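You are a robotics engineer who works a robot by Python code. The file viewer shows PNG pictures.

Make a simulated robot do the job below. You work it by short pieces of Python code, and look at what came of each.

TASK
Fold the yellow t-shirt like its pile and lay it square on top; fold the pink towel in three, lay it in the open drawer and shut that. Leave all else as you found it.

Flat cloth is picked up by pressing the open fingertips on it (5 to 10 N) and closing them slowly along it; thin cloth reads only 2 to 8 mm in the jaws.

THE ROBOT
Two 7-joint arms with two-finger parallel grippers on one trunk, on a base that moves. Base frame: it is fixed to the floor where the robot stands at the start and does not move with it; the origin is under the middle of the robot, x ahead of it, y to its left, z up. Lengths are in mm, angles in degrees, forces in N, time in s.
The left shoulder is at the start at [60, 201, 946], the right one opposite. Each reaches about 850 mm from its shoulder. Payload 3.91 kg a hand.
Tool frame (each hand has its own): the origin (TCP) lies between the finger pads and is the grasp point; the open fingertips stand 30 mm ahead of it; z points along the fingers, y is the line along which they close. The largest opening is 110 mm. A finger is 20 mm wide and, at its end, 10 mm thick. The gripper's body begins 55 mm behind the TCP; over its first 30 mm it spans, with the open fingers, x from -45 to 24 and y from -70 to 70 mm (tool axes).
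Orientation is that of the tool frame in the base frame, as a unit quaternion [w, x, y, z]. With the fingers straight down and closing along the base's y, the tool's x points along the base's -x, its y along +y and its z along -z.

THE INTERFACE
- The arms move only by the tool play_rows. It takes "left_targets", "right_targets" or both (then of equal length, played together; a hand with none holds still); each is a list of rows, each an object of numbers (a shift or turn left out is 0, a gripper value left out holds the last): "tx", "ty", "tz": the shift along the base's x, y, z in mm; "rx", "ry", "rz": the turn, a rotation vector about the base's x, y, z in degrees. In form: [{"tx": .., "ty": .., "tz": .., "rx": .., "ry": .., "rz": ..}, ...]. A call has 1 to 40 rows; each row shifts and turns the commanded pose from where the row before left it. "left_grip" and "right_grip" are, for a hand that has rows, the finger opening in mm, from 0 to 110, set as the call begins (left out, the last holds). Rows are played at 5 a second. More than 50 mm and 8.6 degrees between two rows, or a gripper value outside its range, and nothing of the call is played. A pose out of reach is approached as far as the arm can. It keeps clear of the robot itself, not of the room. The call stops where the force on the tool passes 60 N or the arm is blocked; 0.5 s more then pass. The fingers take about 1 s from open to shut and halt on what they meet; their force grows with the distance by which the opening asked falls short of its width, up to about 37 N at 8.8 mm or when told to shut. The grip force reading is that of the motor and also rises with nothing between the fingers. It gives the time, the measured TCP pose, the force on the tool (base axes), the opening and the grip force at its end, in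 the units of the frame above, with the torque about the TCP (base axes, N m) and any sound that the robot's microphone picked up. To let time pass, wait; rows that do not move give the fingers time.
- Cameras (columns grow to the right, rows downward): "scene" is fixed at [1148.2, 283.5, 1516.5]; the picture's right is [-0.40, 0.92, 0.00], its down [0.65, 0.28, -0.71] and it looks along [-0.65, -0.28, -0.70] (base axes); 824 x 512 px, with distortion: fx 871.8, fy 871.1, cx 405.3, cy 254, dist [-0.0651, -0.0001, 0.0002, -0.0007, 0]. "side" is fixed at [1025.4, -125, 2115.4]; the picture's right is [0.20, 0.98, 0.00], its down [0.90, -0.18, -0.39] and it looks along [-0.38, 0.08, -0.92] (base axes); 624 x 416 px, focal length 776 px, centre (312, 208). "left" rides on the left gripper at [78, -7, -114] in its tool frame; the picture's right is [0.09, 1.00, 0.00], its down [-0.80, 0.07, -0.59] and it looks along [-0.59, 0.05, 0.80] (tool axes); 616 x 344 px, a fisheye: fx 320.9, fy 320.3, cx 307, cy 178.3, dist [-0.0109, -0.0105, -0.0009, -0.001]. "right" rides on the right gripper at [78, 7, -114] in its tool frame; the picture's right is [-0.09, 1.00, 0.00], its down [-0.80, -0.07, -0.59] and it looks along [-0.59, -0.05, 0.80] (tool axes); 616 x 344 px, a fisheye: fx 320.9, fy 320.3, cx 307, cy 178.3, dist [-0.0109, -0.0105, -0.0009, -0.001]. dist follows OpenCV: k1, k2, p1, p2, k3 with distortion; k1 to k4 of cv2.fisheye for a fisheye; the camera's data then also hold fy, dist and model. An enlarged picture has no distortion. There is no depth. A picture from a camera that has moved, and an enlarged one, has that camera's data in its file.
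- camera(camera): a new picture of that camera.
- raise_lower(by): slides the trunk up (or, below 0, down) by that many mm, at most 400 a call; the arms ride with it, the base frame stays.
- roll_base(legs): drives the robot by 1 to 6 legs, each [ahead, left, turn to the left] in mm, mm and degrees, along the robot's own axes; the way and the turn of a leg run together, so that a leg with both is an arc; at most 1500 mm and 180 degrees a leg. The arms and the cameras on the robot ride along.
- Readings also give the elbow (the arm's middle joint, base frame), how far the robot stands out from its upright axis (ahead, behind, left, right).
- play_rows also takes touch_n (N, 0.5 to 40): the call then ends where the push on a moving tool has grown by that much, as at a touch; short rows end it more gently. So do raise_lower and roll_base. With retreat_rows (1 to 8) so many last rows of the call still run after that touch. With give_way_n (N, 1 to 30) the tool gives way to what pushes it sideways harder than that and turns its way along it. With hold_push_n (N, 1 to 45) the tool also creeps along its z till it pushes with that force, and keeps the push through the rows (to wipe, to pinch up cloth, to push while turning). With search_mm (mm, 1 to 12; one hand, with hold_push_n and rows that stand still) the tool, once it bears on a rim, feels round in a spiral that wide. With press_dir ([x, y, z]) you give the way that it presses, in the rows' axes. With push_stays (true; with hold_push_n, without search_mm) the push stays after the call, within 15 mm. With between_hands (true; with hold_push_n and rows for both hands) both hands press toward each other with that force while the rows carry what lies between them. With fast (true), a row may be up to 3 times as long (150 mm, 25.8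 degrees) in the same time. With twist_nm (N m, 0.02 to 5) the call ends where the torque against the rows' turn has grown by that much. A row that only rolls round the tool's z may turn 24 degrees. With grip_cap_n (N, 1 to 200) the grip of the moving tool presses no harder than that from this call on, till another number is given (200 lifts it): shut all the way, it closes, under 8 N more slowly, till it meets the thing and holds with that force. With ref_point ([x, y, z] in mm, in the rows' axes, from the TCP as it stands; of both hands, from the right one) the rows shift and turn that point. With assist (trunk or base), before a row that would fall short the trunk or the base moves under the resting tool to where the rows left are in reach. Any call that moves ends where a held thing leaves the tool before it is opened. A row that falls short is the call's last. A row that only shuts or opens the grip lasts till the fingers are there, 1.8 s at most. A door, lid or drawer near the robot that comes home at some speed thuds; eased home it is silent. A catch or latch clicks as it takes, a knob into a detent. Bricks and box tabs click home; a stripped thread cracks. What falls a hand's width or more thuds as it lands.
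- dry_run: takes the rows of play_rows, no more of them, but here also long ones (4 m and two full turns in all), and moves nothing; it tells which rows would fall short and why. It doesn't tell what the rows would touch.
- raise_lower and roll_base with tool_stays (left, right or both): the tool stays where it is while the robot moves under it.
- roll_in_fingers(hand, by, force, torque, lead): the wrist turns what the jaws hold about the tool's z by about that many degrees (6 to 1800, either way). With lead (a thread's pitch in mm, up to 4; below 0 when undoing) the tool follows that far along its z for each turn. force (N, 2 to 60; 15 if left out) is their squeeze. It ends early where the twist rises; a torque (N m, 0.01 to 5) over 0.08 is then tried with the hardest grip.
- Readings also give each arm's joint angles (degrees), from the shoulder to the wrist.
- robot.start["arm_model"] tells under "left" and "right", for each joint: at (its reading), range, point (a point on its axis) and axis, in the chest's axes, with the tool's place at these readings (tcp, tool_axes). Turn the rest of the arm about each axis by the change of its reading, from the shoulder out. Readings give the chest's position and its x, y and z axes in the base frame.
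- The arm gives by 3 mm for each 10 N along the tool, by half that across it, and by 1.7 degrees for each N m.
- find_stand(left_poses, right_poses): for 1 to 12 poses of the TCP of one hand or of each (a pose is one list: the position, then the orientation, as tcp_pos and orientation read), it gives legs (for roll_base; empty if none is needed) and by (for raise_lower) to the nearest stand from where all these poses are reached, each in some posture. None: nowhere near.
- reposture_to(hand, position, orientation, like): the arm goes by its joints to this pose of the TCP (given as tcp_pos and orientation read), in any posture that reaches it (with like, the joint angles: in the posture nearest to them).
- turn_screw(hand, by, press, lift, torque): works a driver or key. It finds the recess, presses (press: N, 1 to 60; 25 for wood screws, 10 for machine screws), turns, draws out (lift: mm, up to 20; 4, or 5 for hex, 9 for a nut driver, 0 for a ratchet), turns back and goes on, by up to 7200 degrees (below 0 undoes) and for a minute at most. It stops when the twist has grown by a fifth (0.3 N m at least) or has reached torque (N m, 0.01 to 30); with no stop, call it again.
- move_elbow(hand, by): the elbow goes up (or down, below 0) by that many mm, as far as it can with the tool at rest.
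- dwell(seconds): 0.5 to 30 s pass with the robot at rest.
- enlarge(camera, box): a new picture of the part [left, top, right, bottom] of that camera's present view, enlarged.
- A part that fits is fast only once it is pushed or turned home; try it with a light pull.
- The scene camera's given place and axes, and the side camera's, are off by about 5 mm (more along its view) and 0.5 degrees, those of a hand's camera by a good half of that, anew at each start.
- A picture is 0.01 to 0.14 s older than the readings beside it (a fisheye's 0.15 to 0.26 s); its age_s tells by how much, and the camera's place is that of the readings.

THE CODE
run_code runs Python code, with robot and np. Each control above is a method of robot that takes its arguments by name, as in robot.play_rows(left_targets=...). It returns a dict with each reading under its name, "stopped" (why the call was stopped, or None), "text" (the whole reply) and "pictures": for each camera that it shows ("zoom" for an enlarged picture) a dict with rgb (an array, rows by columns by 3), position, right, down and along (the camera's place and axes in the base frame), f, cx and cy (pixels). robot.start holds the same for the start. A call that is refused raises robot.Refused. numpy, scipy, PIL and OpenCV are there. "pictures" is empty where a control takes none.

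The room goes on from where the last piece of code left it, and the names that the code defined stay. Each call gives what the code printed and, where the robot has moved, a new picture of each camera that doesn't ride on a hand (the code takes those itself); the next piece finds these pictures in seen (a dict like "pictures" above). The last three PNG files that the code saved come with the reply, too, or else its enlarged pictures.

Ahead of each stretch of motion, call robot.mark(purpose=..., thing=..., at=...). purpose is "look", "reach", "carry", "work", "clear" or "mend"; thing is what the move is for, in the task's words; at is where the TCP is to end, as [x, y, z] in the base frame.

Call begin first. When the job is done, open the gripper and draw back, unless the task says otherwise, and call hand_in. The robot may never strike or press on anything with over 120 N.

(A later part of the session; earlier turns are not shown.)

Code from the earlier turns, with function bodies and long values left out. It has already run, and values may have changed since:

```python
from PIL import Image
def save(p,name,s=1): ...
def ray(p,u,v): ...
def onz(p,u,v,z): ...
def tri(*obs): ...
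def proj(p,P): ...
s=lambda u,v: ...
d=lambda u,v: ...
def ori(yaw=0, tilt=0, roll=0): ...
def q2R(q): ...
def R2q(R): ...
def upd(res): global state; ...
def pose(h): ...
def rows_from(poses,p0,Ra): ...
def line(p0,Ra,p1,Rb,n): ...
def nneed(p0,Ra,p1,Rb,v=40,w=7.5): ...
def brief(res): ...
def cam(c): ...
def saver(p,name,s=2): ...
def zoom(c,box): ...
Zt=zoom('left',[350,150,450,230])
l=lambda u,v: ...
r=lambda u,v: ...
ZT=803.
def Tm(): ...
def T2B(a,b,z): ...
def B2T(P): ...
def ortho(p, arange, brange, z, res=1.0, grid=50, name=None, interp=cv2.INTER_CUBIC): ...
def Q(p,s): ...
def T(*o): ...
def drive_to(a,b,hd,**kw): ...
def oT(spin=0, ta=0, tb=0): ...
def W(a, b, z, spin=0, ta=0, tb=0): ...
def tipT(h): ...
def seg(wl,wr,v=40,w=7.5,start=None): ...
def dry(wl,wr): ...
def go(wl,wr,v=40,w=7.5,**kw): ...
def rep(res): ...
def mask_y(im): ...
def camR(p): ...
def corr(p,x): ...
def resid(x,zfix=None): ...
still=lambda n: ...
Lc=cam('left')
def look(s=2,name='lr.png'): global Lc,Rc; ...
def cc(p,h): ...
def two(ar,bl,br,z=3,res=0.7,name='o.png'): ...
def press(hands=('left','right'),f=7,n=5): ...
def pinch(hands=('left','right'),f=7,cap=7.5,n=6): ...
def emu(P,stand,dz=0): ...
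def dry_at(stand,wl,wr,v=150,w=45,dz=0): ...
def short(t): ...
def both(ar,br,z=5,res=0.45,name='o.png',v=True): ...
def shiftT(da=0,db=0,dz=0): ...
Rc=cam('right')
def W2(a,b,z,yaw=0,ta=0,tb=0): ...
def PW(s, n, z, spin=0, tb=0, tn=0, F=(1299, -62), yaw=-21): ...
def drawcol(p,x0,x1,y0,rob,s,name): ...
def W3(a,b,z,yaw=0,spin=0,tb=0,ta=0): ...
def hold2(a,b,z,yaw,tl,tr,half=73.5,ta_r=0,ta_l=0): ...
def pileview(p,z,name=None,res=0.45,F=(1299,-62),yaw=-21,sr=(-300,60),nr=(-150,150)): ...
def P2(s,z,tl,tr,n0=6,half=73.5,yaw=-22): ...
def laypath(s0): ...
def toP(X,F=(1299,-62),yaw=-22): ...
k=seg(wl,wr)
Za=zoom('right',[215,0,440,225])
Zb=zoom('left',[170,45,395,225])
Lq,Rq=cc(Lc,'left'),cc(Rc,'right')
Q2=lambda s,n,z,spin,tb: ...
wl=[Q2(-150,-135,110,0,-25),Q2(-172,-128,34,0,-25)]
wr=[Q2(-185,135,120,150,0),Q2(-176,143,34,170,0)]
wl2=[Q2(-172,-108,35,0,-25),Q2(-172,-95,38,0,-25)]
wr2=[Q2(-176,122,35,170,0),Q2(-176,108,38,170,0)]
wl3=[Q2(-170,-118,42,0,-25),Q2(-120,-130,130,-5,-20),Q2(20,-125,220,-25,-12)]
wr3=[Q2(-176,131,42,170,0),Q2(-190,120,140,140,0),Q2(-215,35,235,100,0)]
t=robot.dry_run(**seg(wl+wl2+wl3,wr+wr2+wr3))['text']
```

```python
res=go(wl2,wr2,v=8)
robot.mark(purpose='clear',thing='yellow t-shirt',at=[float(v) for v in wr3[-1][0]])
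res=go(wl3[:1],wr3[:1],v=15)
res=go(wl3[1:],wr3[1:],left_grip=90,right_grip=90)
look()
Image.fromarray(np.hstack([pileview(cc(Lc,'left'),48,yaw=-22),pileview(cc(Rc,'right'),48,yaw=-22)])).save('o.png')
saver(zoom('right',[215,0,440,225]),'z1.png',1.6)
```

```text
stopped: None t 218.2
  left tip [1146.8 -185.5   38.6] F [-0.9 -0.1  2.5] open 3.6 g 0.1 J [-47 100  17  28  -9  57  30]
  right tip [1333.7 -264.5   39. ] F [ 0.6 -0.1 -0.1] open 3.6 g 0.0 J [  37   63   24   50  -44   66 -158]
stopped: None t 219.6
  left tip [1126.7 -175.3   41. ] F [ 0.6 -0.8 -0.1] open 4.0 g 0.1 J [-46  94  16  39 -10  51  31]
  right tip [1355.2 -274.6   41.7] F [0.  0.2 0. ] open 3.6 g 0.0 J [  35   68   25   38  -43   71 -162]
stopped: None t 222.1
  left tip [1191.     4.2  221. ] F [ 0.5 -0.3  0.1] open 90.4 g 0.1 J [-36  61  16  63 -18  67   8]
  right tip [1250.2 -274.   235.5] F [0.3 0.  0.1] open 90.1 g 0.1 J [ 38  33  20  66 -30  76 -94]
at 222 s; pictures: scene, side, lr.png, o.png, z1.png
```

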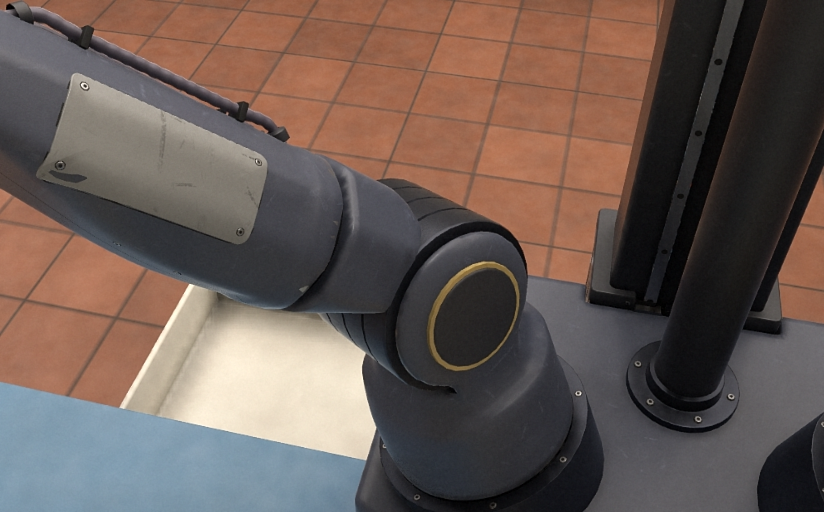

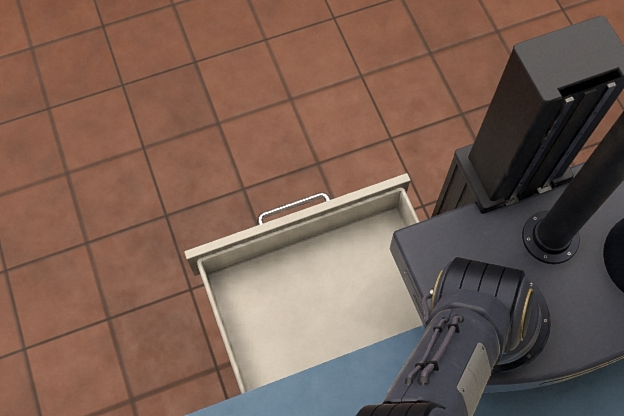

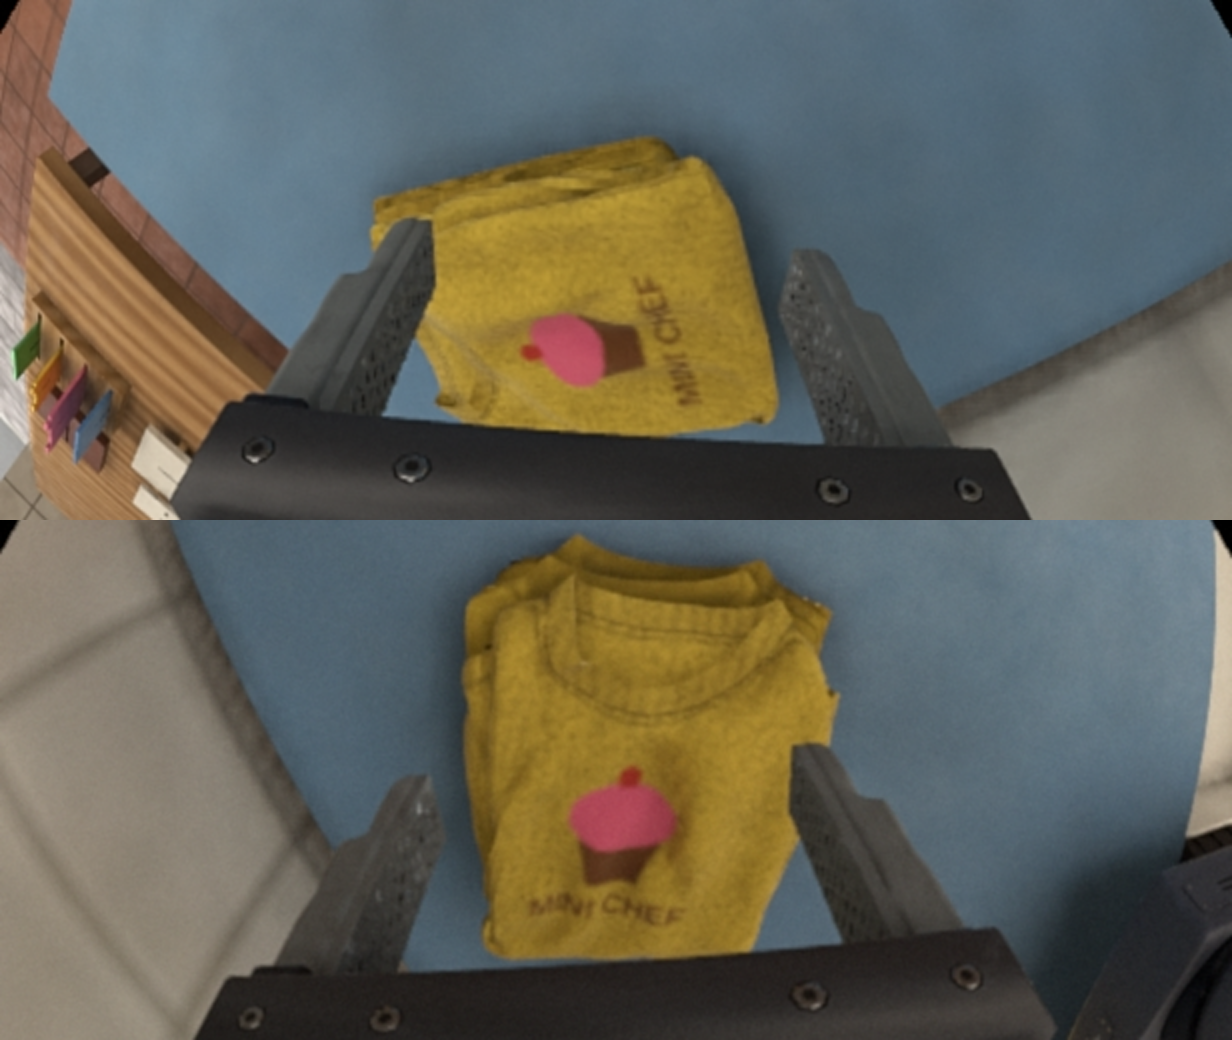

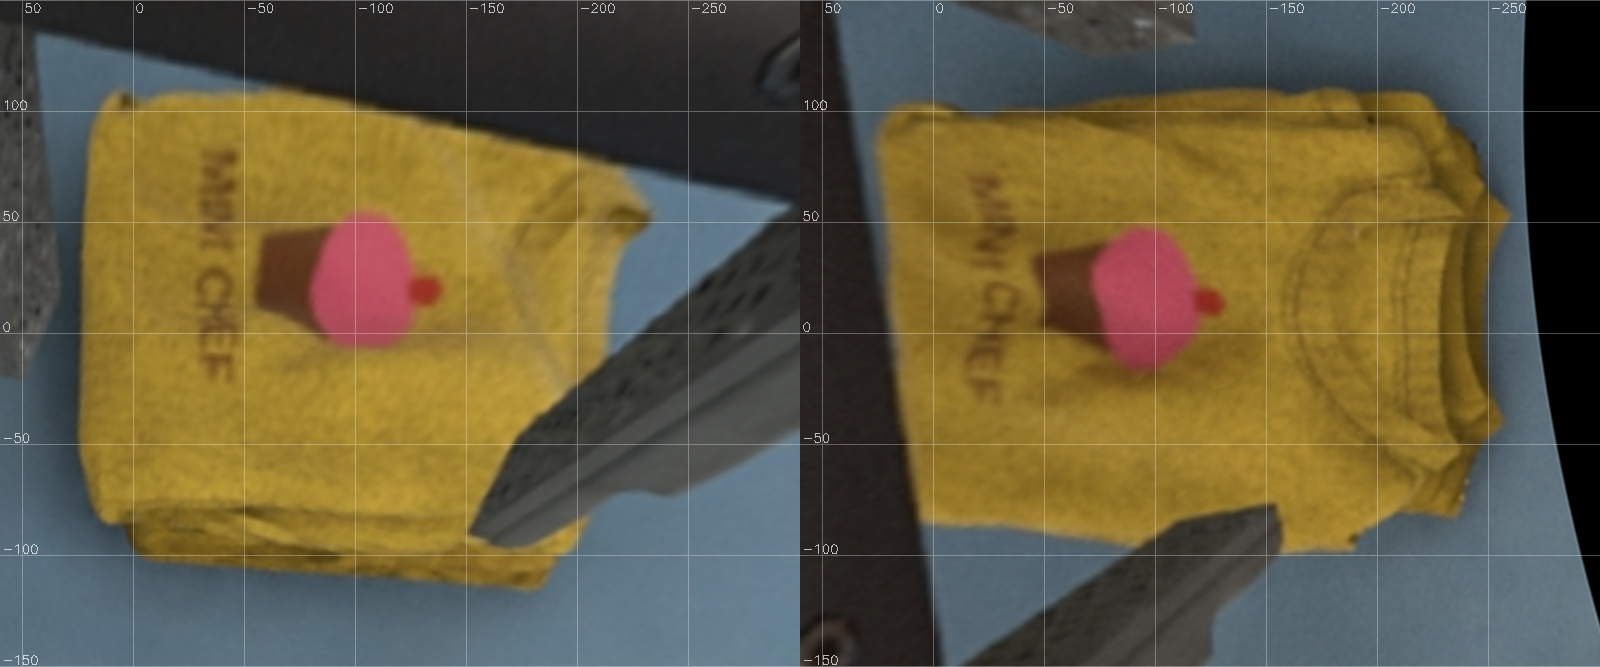

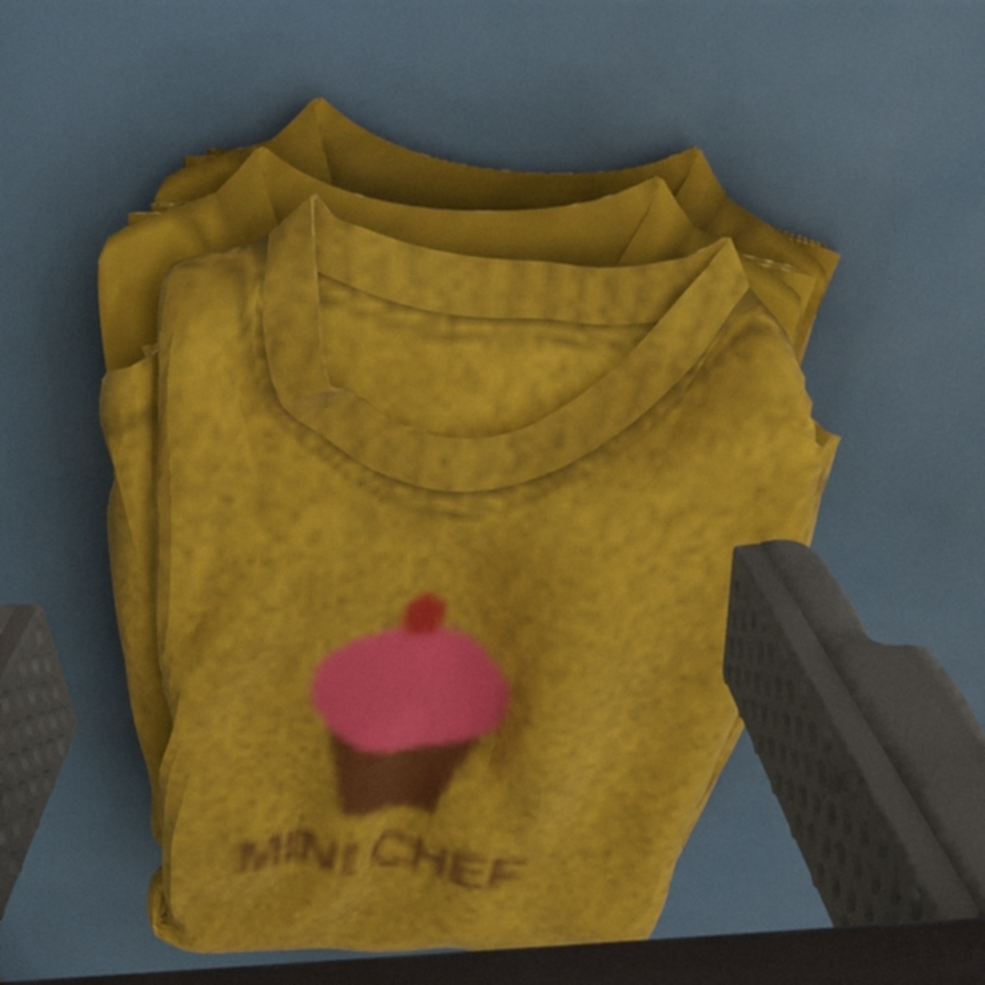

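```python
robot.mark(purpose='reach',thing='pink towel',at=[float(v) for v in W(980,900,150,0)[0]])
res=drive_to(470,800,0);rep(res)
wl=[W3(1000,1010,230,-60,0,0,0)];wr=[W3(930,770,230,55,0,0,0)]
k=seg(wl,wr); t=robot.dry_run(**k)['text']; print(short(t))
if t.startswith('every'):
    res=upd(robot.play_rows(**k));rep(res)
    look()
```

```text
leg [-284.3  583.3    0.2] now [465.1 806.2] -0.1 None
stopped: None t 226.1
  left tip [903.3 594.5 221. ] F [ 0.4 -0.1 -0.2] open 90.4 g 0.1 J [-37  61  16  63 -18  67   8]
  right tip [963.4 316.5 235.1] F [ 0.4 -0.1  0.2] open 90.1 g 0.0 J [ 38  33  20  66 -30  76 -94]
every row is in reach
stopped: None t 229.7
  left tip [ 999.9 1010.5  229.9] F [ 1.   0.2 -0.2] open 90.4 g 0.1 J [  0  36   9  81 -27  69 -42]
  right tip [929.5 770.6 230.1] F [ 0.1 -0.3  0.1] open 90.1 g 0.0 J [-12  39  21  90 -33  68  -8]
at 230 s; pictures: scene, side, lr.png
```

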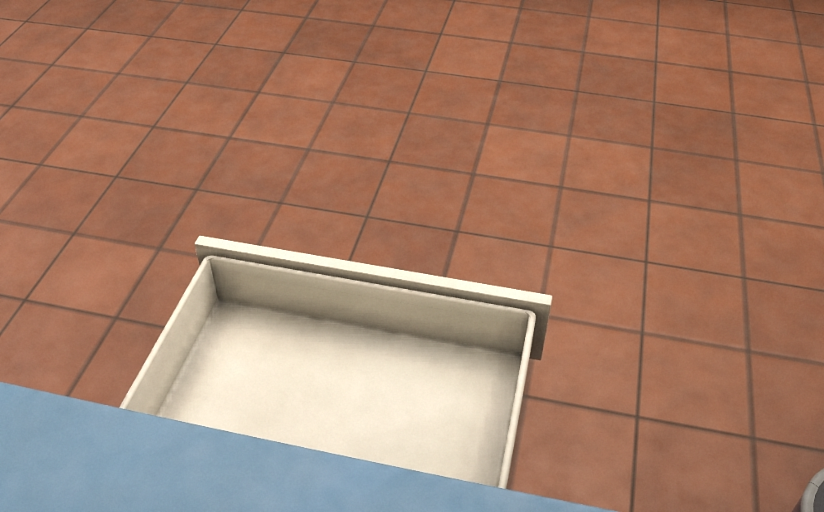

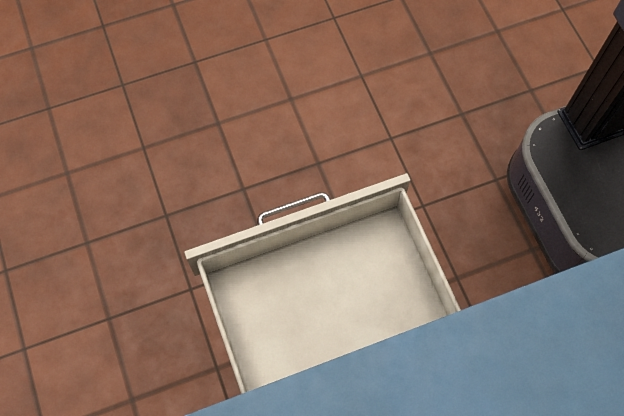

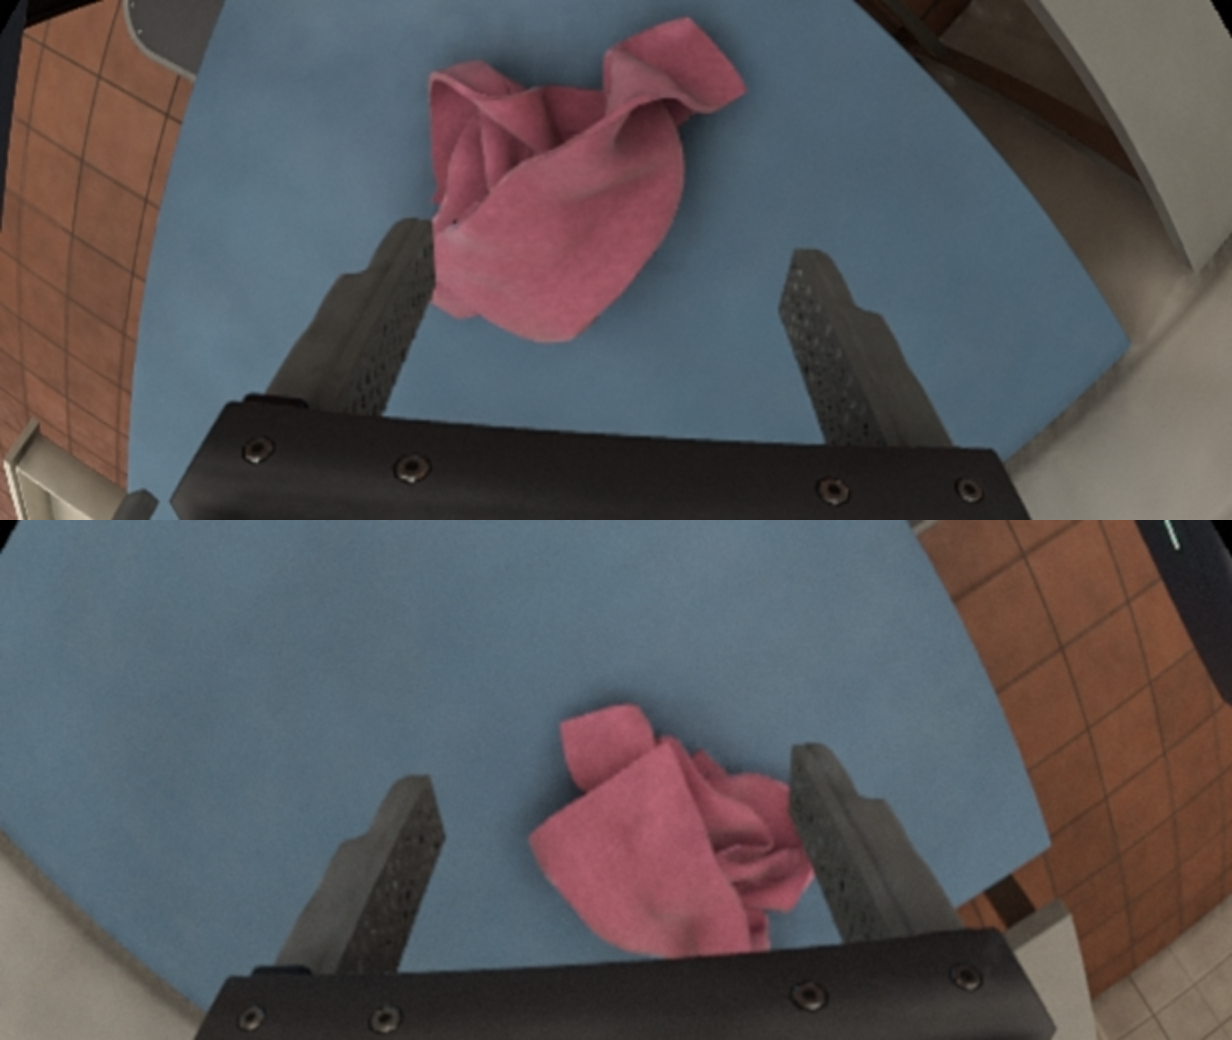

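```python
TA=zoom('left',[205,0,385,180]);TB=zoom('right',[255,75,415,235])
def sharp(p,name,s=2):
    im=Image.fromarray(p['rgb']).resize((int(p['rgb'].shape[1]*s),int(p['rgb'].shape[0]*s)),Image.LANCZOS)
    x=np.asarray(im).astype(float); x=np.clip((x/255)**0.8*1.15*255,0,255).astype(np.uint8); Image.fromarray(x).save(name)
sharp(TA,'z1.png');sharp(TB,'z2.png')
LT,RT=Lc,Rc
```

```text
at 230 s; pictures: z1.png, z2.png
```

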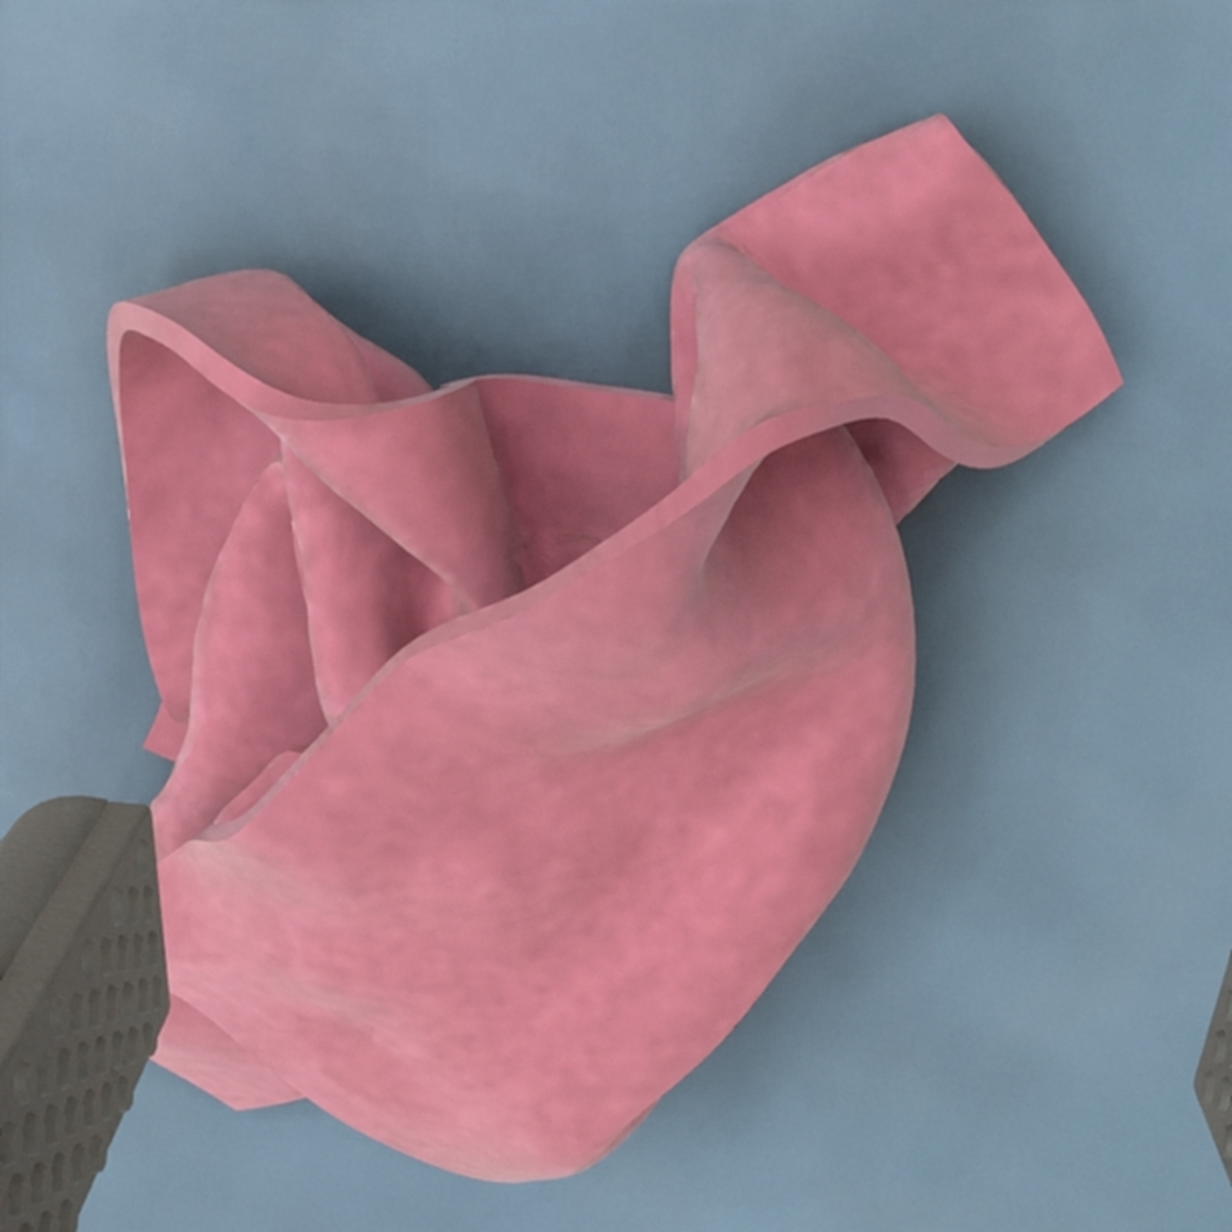

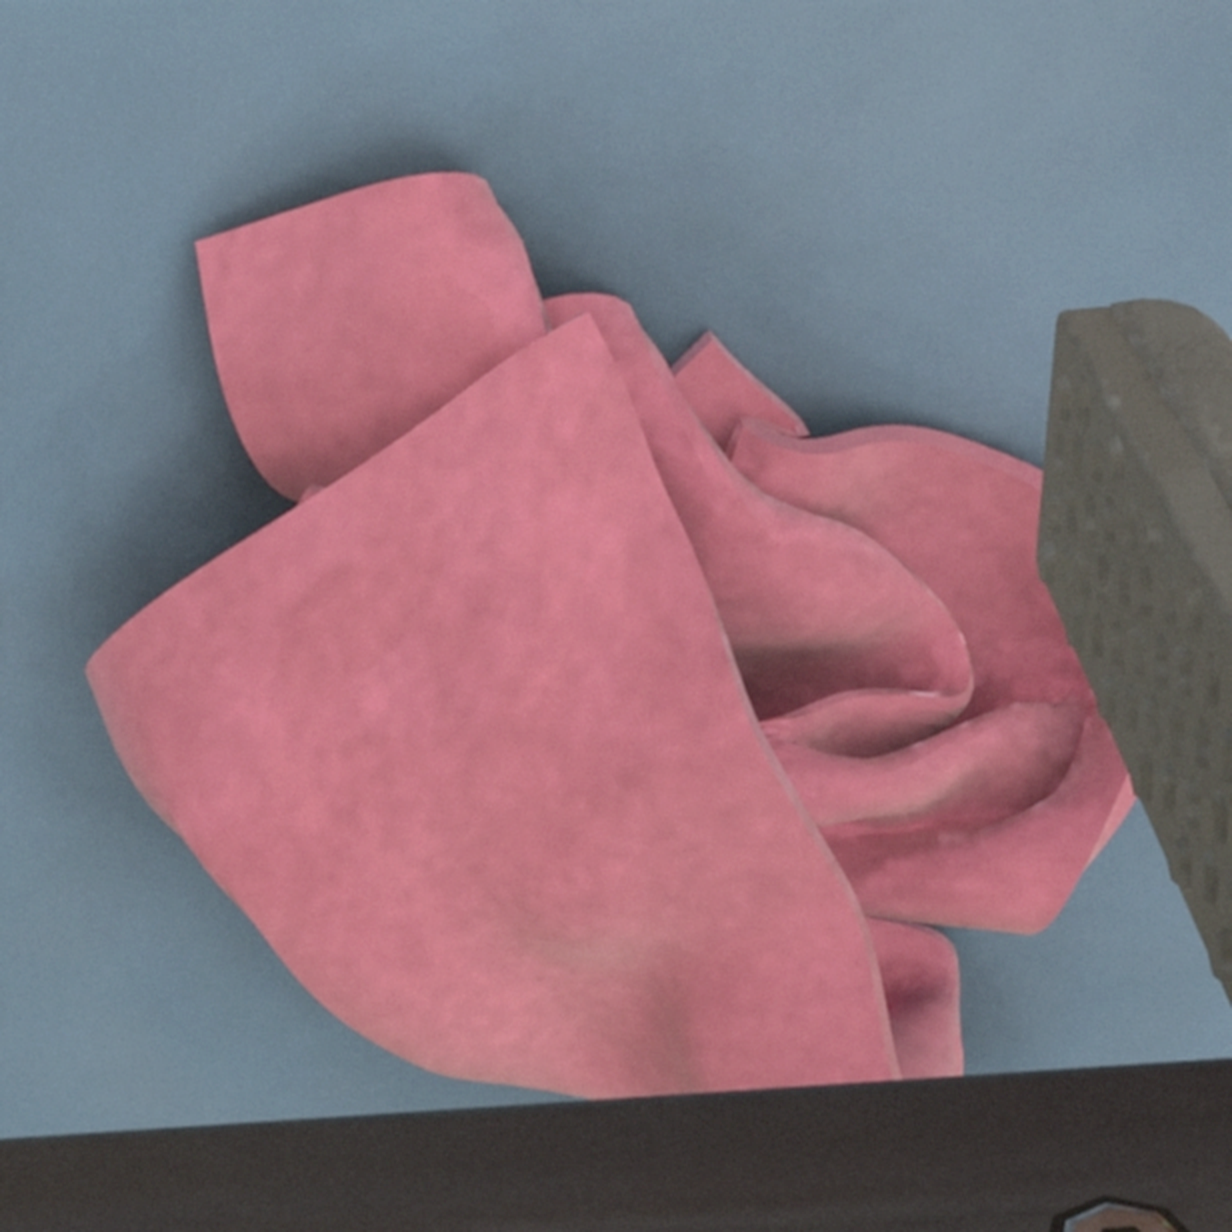

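```python
ta=Q(cc(TA,'left'),2);tb=Q(cc(TB,'right'),2);tz=Q(cc(Zt,'left'),1.5)
def TT(*o):
    x,e=tri(*o); t=B2T(x); t[2]-=ZT; return t,e
print('A',TT(tb(590,315),tz(361,368)))
print('C',TT(tb(196,241),tz(172,328)),TT(tb(196,241),ta(237,1108)))
print('D',TT(tb(710,332),ta(144,748)),TT(tb(710,332),tz(420,320)))
print('foldL',TT(tb(86,668),tz(137,482)),TT(tb(86,668),ta(570,1173)))
for nme,q in (('B',ta(1122,383)),('B2',ta(940,113)),('e1',ta(990,466)),('e2',ta(870,405)),('e3',ta(760,440)),('f',ta(700,245))):
    print(nme,[(z,np.round(B2T(onz(*q,ZT+z))[:2]).tolist(),np.round(proj(cc(Zt,'left'),onz(*q,ZT+z))[0]*1.5).tolist()) for z in (0,20,40,60,80)])
saver(Zt,'zt.png',1.5)
```

```text
A (array([955.3, 854.9,  19.3]), [0.0, 0.0])
C (array([1003.9,  810.4,   -4.5]), [0.3, 0.3]) (array([1003.8,  809.3,   -1.5]), [0.7, 0.7])
D (array([946.9, 879.3,  -2. ]), [1.1, 1.1]) (array([946.9, 881.7,  -7.3]), [0.3, 0.3])
foldL (array([1066.3,  850.8,   20.3]), [0.2, 0.2]) (array([1070.7,  851.8,   17.5]), [2.5, 2.5])
B [(0, [1066.0, 1050.0], [470.0, 578.0]), (20, [1060.0, 1051.0], [490.0, 617.0]), (40, [1055.0, 1052.0], [509.0, 656.0]), (60, [1049.0, 1054.0], [530.0, 696.0]), (80, [1043.0, 1055.0], [550.0, 737.0])]
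B2 [(0, [1011.0, 1064.0], [598.0, 542.0]), (20, [1008.0, 1065.0], [612.0, 583.0]), (40, [1005.0, 1065.0], [627.0, 625.0]), (60, [1003.0, 1066.0], [642.0, 667.0]), (80, [1000.0, 1066.0], [657.0, 711.0])]
e1 [(0, [1056.0, 1024.0], [450.0, 553.0]), (20, [1051.0, 1027.0], [470.0, 593.0]), (40, [1045.0, 1030.0], [491.0, 634.0]), (60, [1040.0, 1032.0], [513.0, 676.0]), (80, [1035.0, 1035.0], [535.0, 719.0])]
e2 [(0, [1031.0, 1020.0], [491.0, 528.0]), (20, [1027.0, 1023.0], [510.0, 570.0]), (40, [1023.0, 1026.0], [530.0, 613.0]), (60, [1019.0, 1029.0], [549.0, 656.0]), (80, [1015.0, 1032.0], [570.0, 701.0])]
e3 [(0, [1017.0, 1003.0], [489.0, 504.0]), (20, [1014.0, 1007.0], [509.0, 548.0]), (40, [1011.0, 1011.0], [529.0, 592.0]), (60, [1008.0, 1015.0], [549.0, 638.0]), (80, [1004.0, 1019.0], [569.0, 684.0])]
f [(0, [989.0, 1024.0], [579.0, 494.0]), (20, [987.0, 1026.0], [595.0, 538.0]), (40, [986.0, 1029.0], [610.0, 583.0]), (60, [984.0, 1032.0], [627.0, 629.0]), (80, [982.0, 1035.0], [643.0, 676.0])]
at 230 s; pictures: zt.png
```

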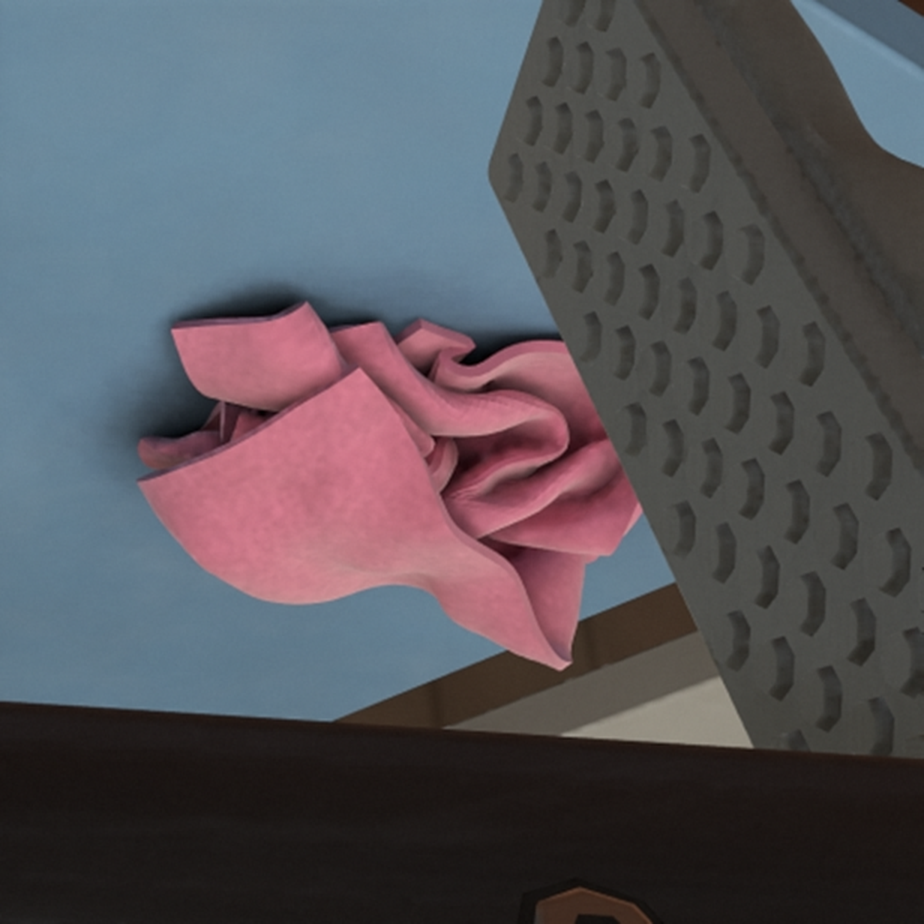

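```python
print(tipT('left'),tipT('right'))
look(name='t0.png')
```

```text
[ 999.9 1010.5  229.9] [929.5 770.6 230.1]
at 230 s; pictures: t0.png
```

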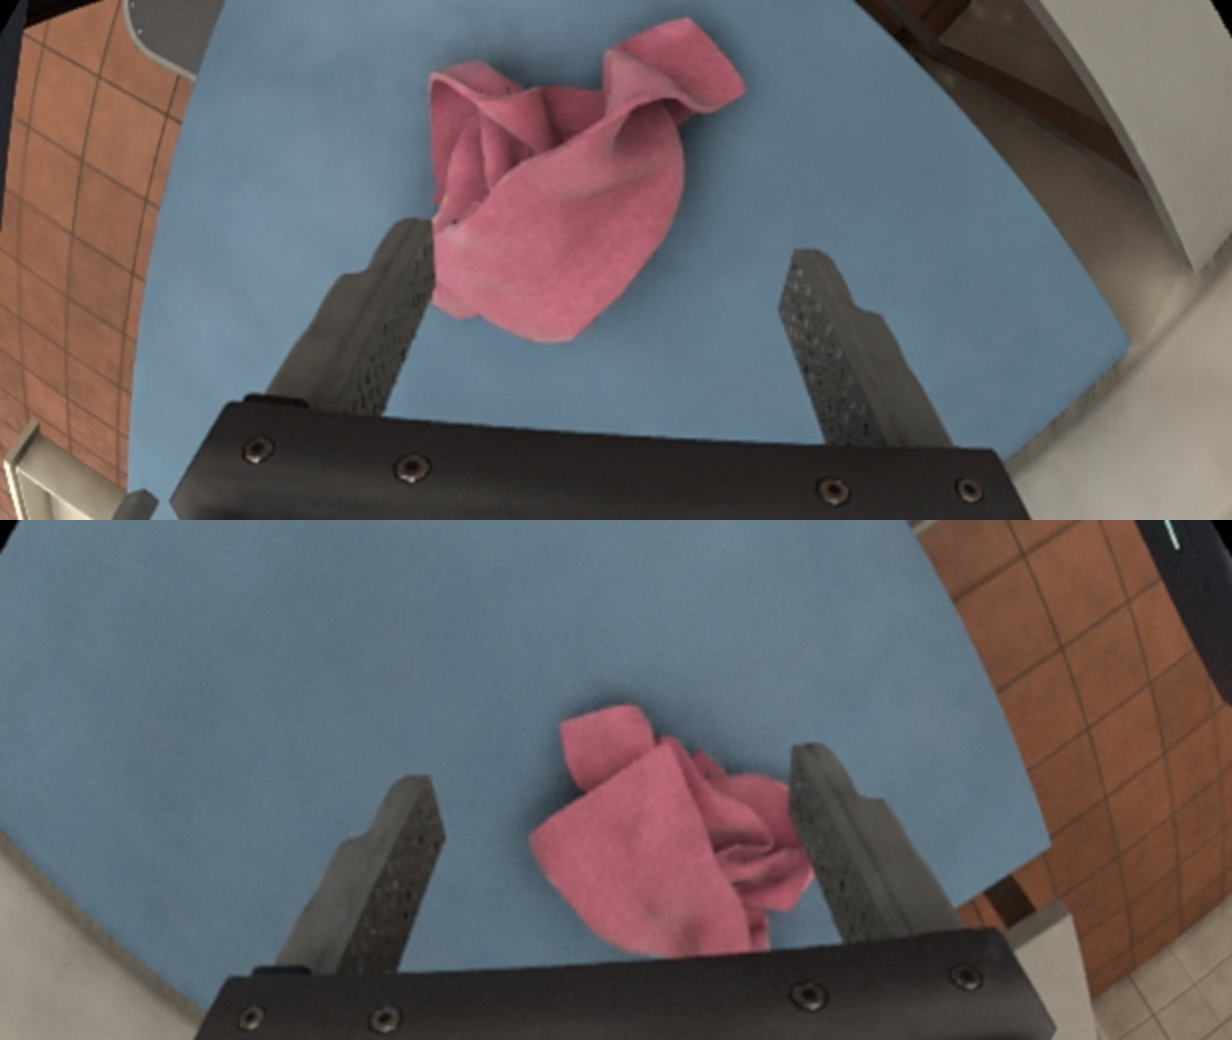

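```python
ZL=zoom('left',[200,0,390,180]); ZR=zoom('right',[250,80,420,225])
print(ZL['rgb'].shape,ZR['rgb'].shape)
sharp(ZL,'zl.png'); sharp(ZR,'zr.png')
both((880,1130),(770,1110),z=10,res=0.45,name='o.png')
```

```text
(616, 616, 3) (616, 616, 3)
at 230 s; pictures: zl.png, zr.png, o.png
```

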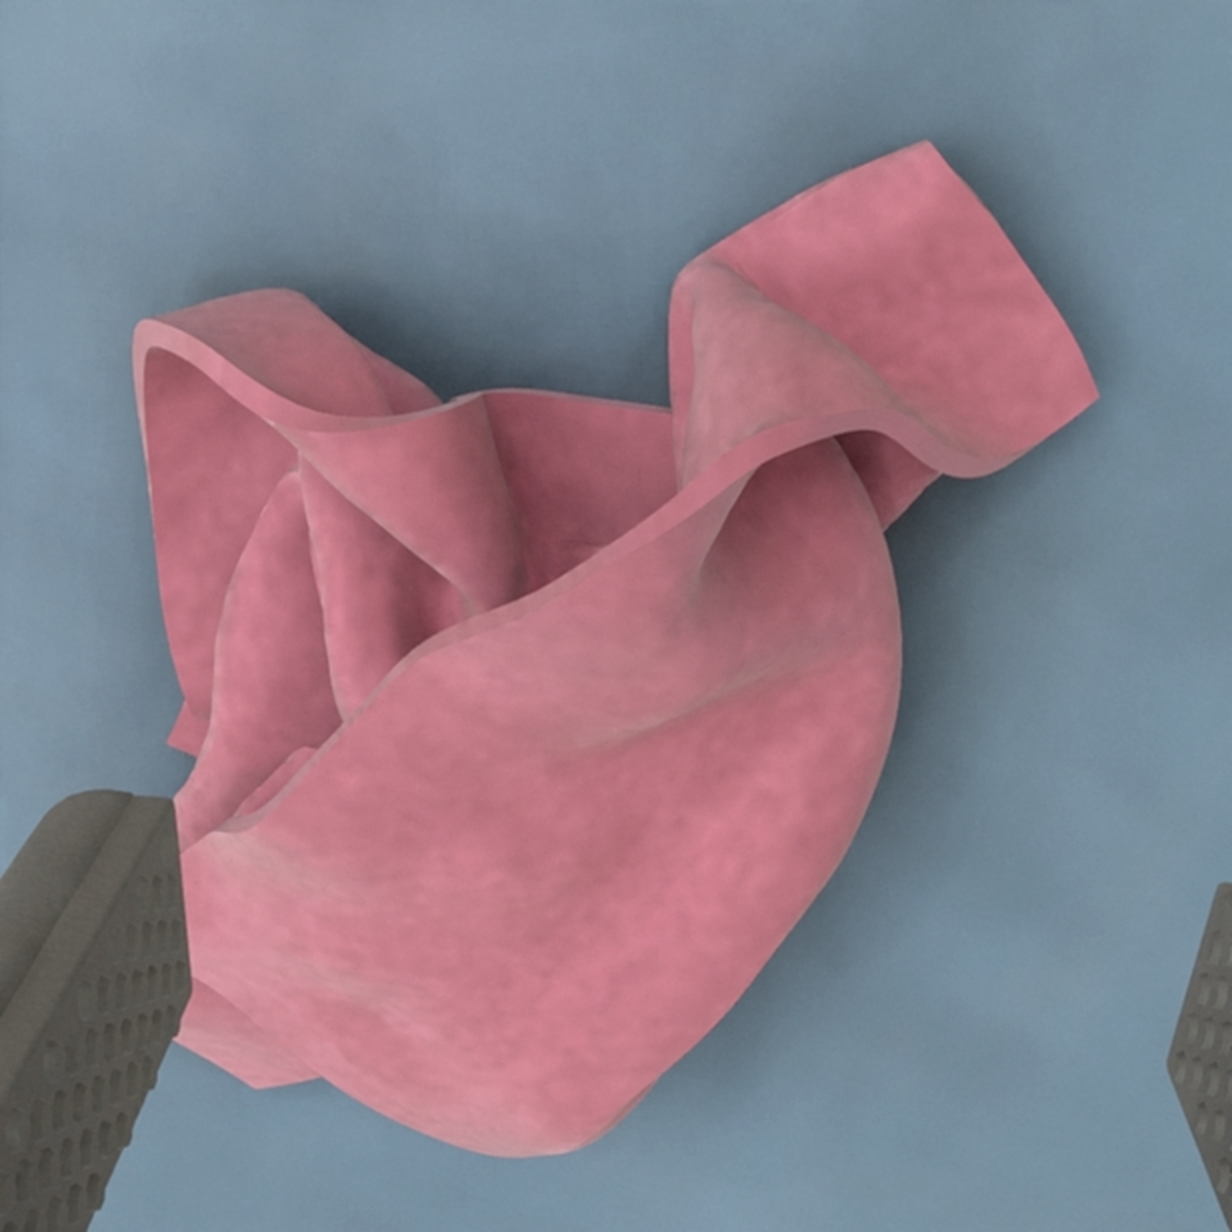

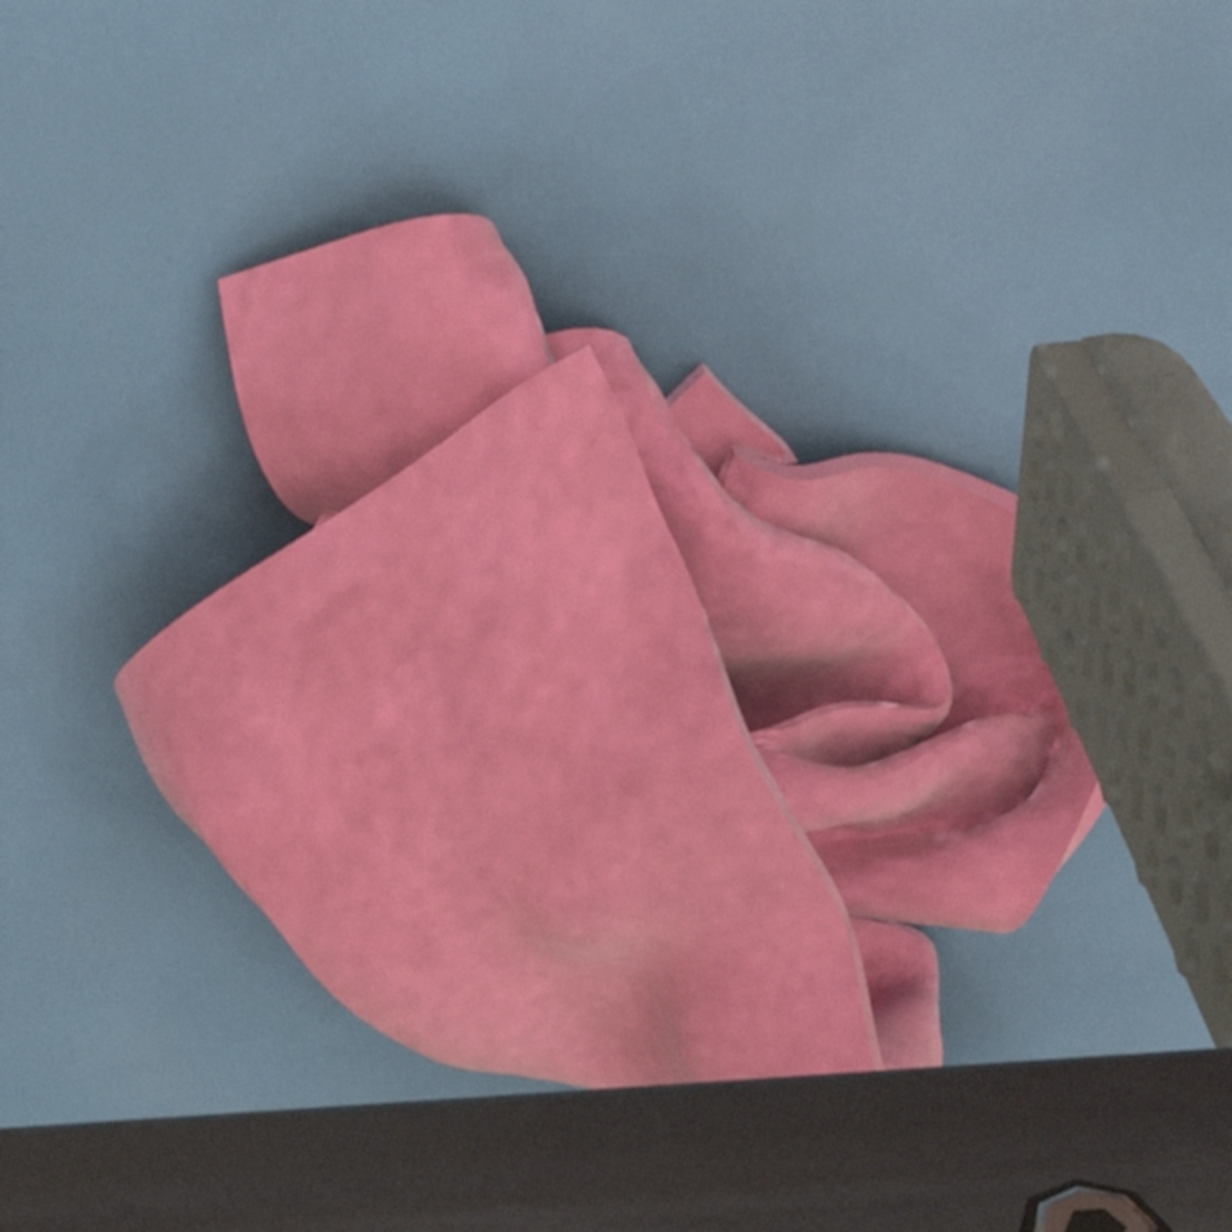

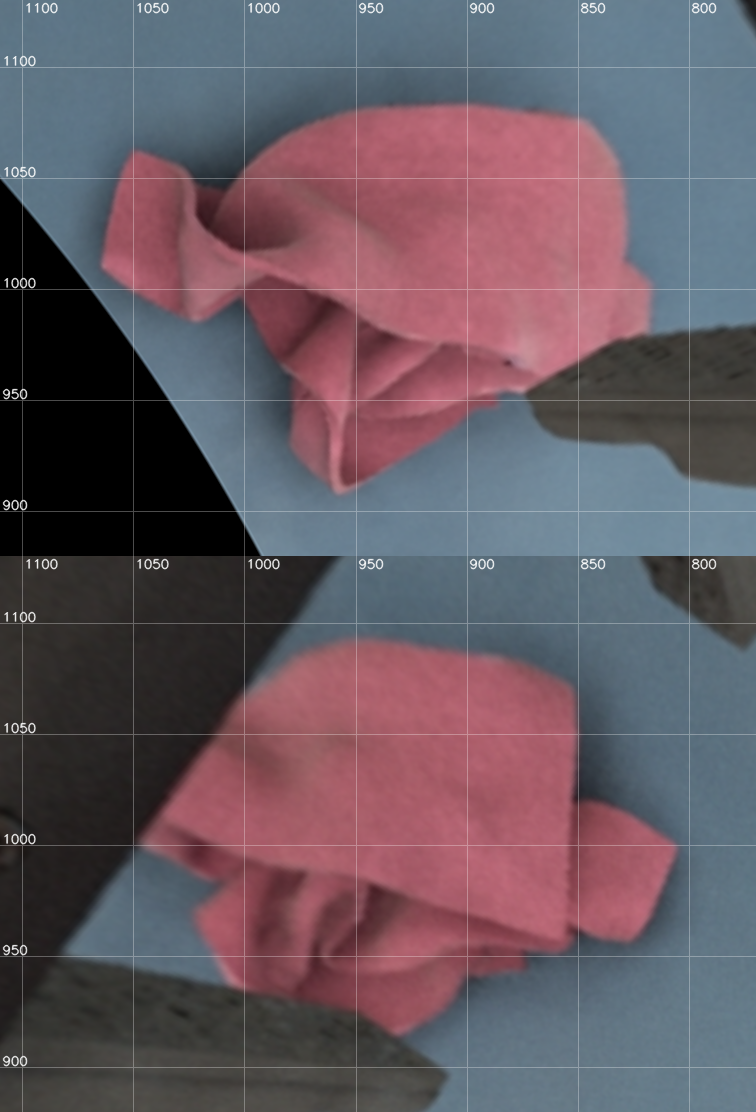

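```python
ZL0,ZR0=ZL,ZR; L0,R0c=Lc,Rc
qL0=Q(cc(ZL0,'left'),2)
for nm,uv in dict(B=(1097,397),fold=(927,142),foot=(975,475),under=(938,474),under2=(885,527)).items():
    print(nm,[np.round(B2T(onz(*qL0(*uv),ZT+z))[:2],1) for z in (0,10,20)])
wl=[W3(1050,1042,85,yaw=-105)]
print(short(dry(wl+[W3(1052,1043,0,yaw=-105)],None)) if False else robot.dry_run(**seg(wl+[W3(1052,1043,0,yaw=-105)],None))['text'][:400])
robot.mark(purpose='reach',thing='pink towel',at=list(map(float,W3(1052,1043,0,yaw=-105)[0])))
go(wl,None,left_grip=40)
look(name='t1.png')
```

```text
B [array([1066.2, 1049.6]), array([1063.3, 1050.2]), array([1060.3, 1050.9])]
fold [array([1011.9, 1064. ]), array([1010.4, 1064.2]), array([1008.9, 1064.5])]
foot [array([1056.2, 1024.8]), array([1053.6, 1026.1]), array([1050.9, 1027.5])]
under [array([1050.1, 1020.7]), array([1047.6, 1022.2]), array([1045. , 1023.6])]
under2 [array([1047.8, 1006.6]), array([1045.4, 1008.4]), array([1042.9, 1010.2])]
every row is in reach
stopped: None t 231.4
  left tip [1049.3 1041.8   84.9] F [0.4 0.1 0.4] open 40.3 g 0.1 J [ 12  55  14  73 -38  58 -87]
  right tip [929.5 770.8 230.1] F [0.2 0.1 0.3] open 90.1 g 0.0 J [-13  39  21  90 -33  68  -8]
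at 231 s; pictures: scene, side, t1.png
```

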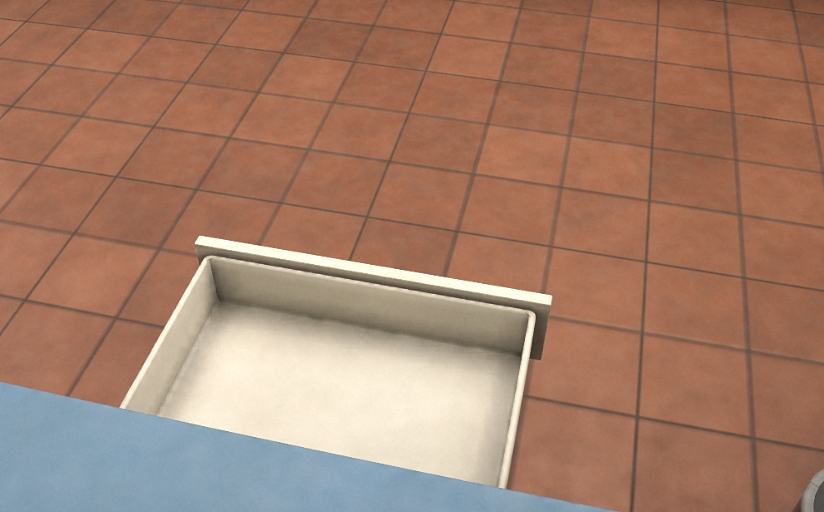

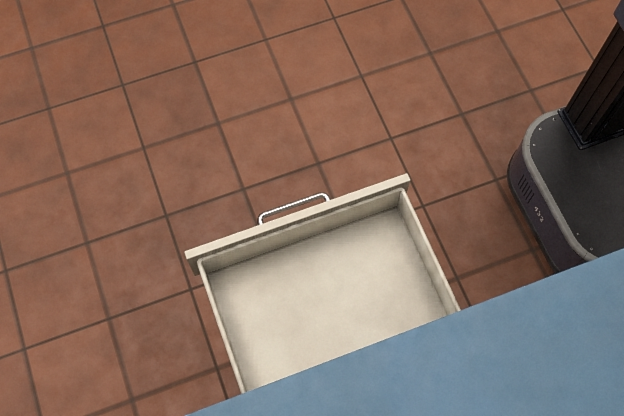

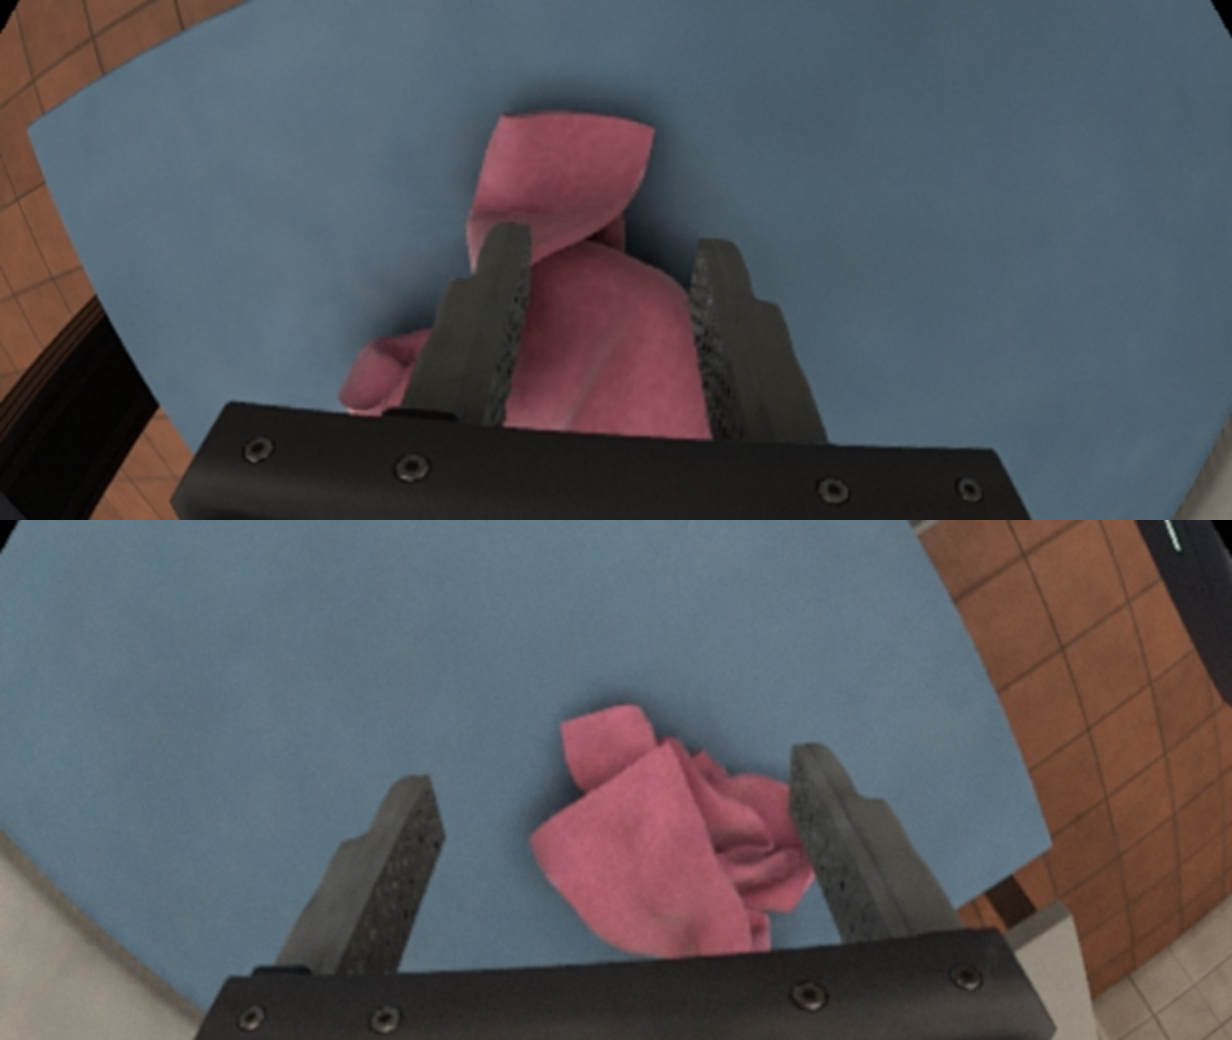

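```python
ZL=zoom('left',[220,35,350,165]); sharp(ZL,'zl.png',s=1.6)
```

```text
at 231 s; pictures: zl.png
```

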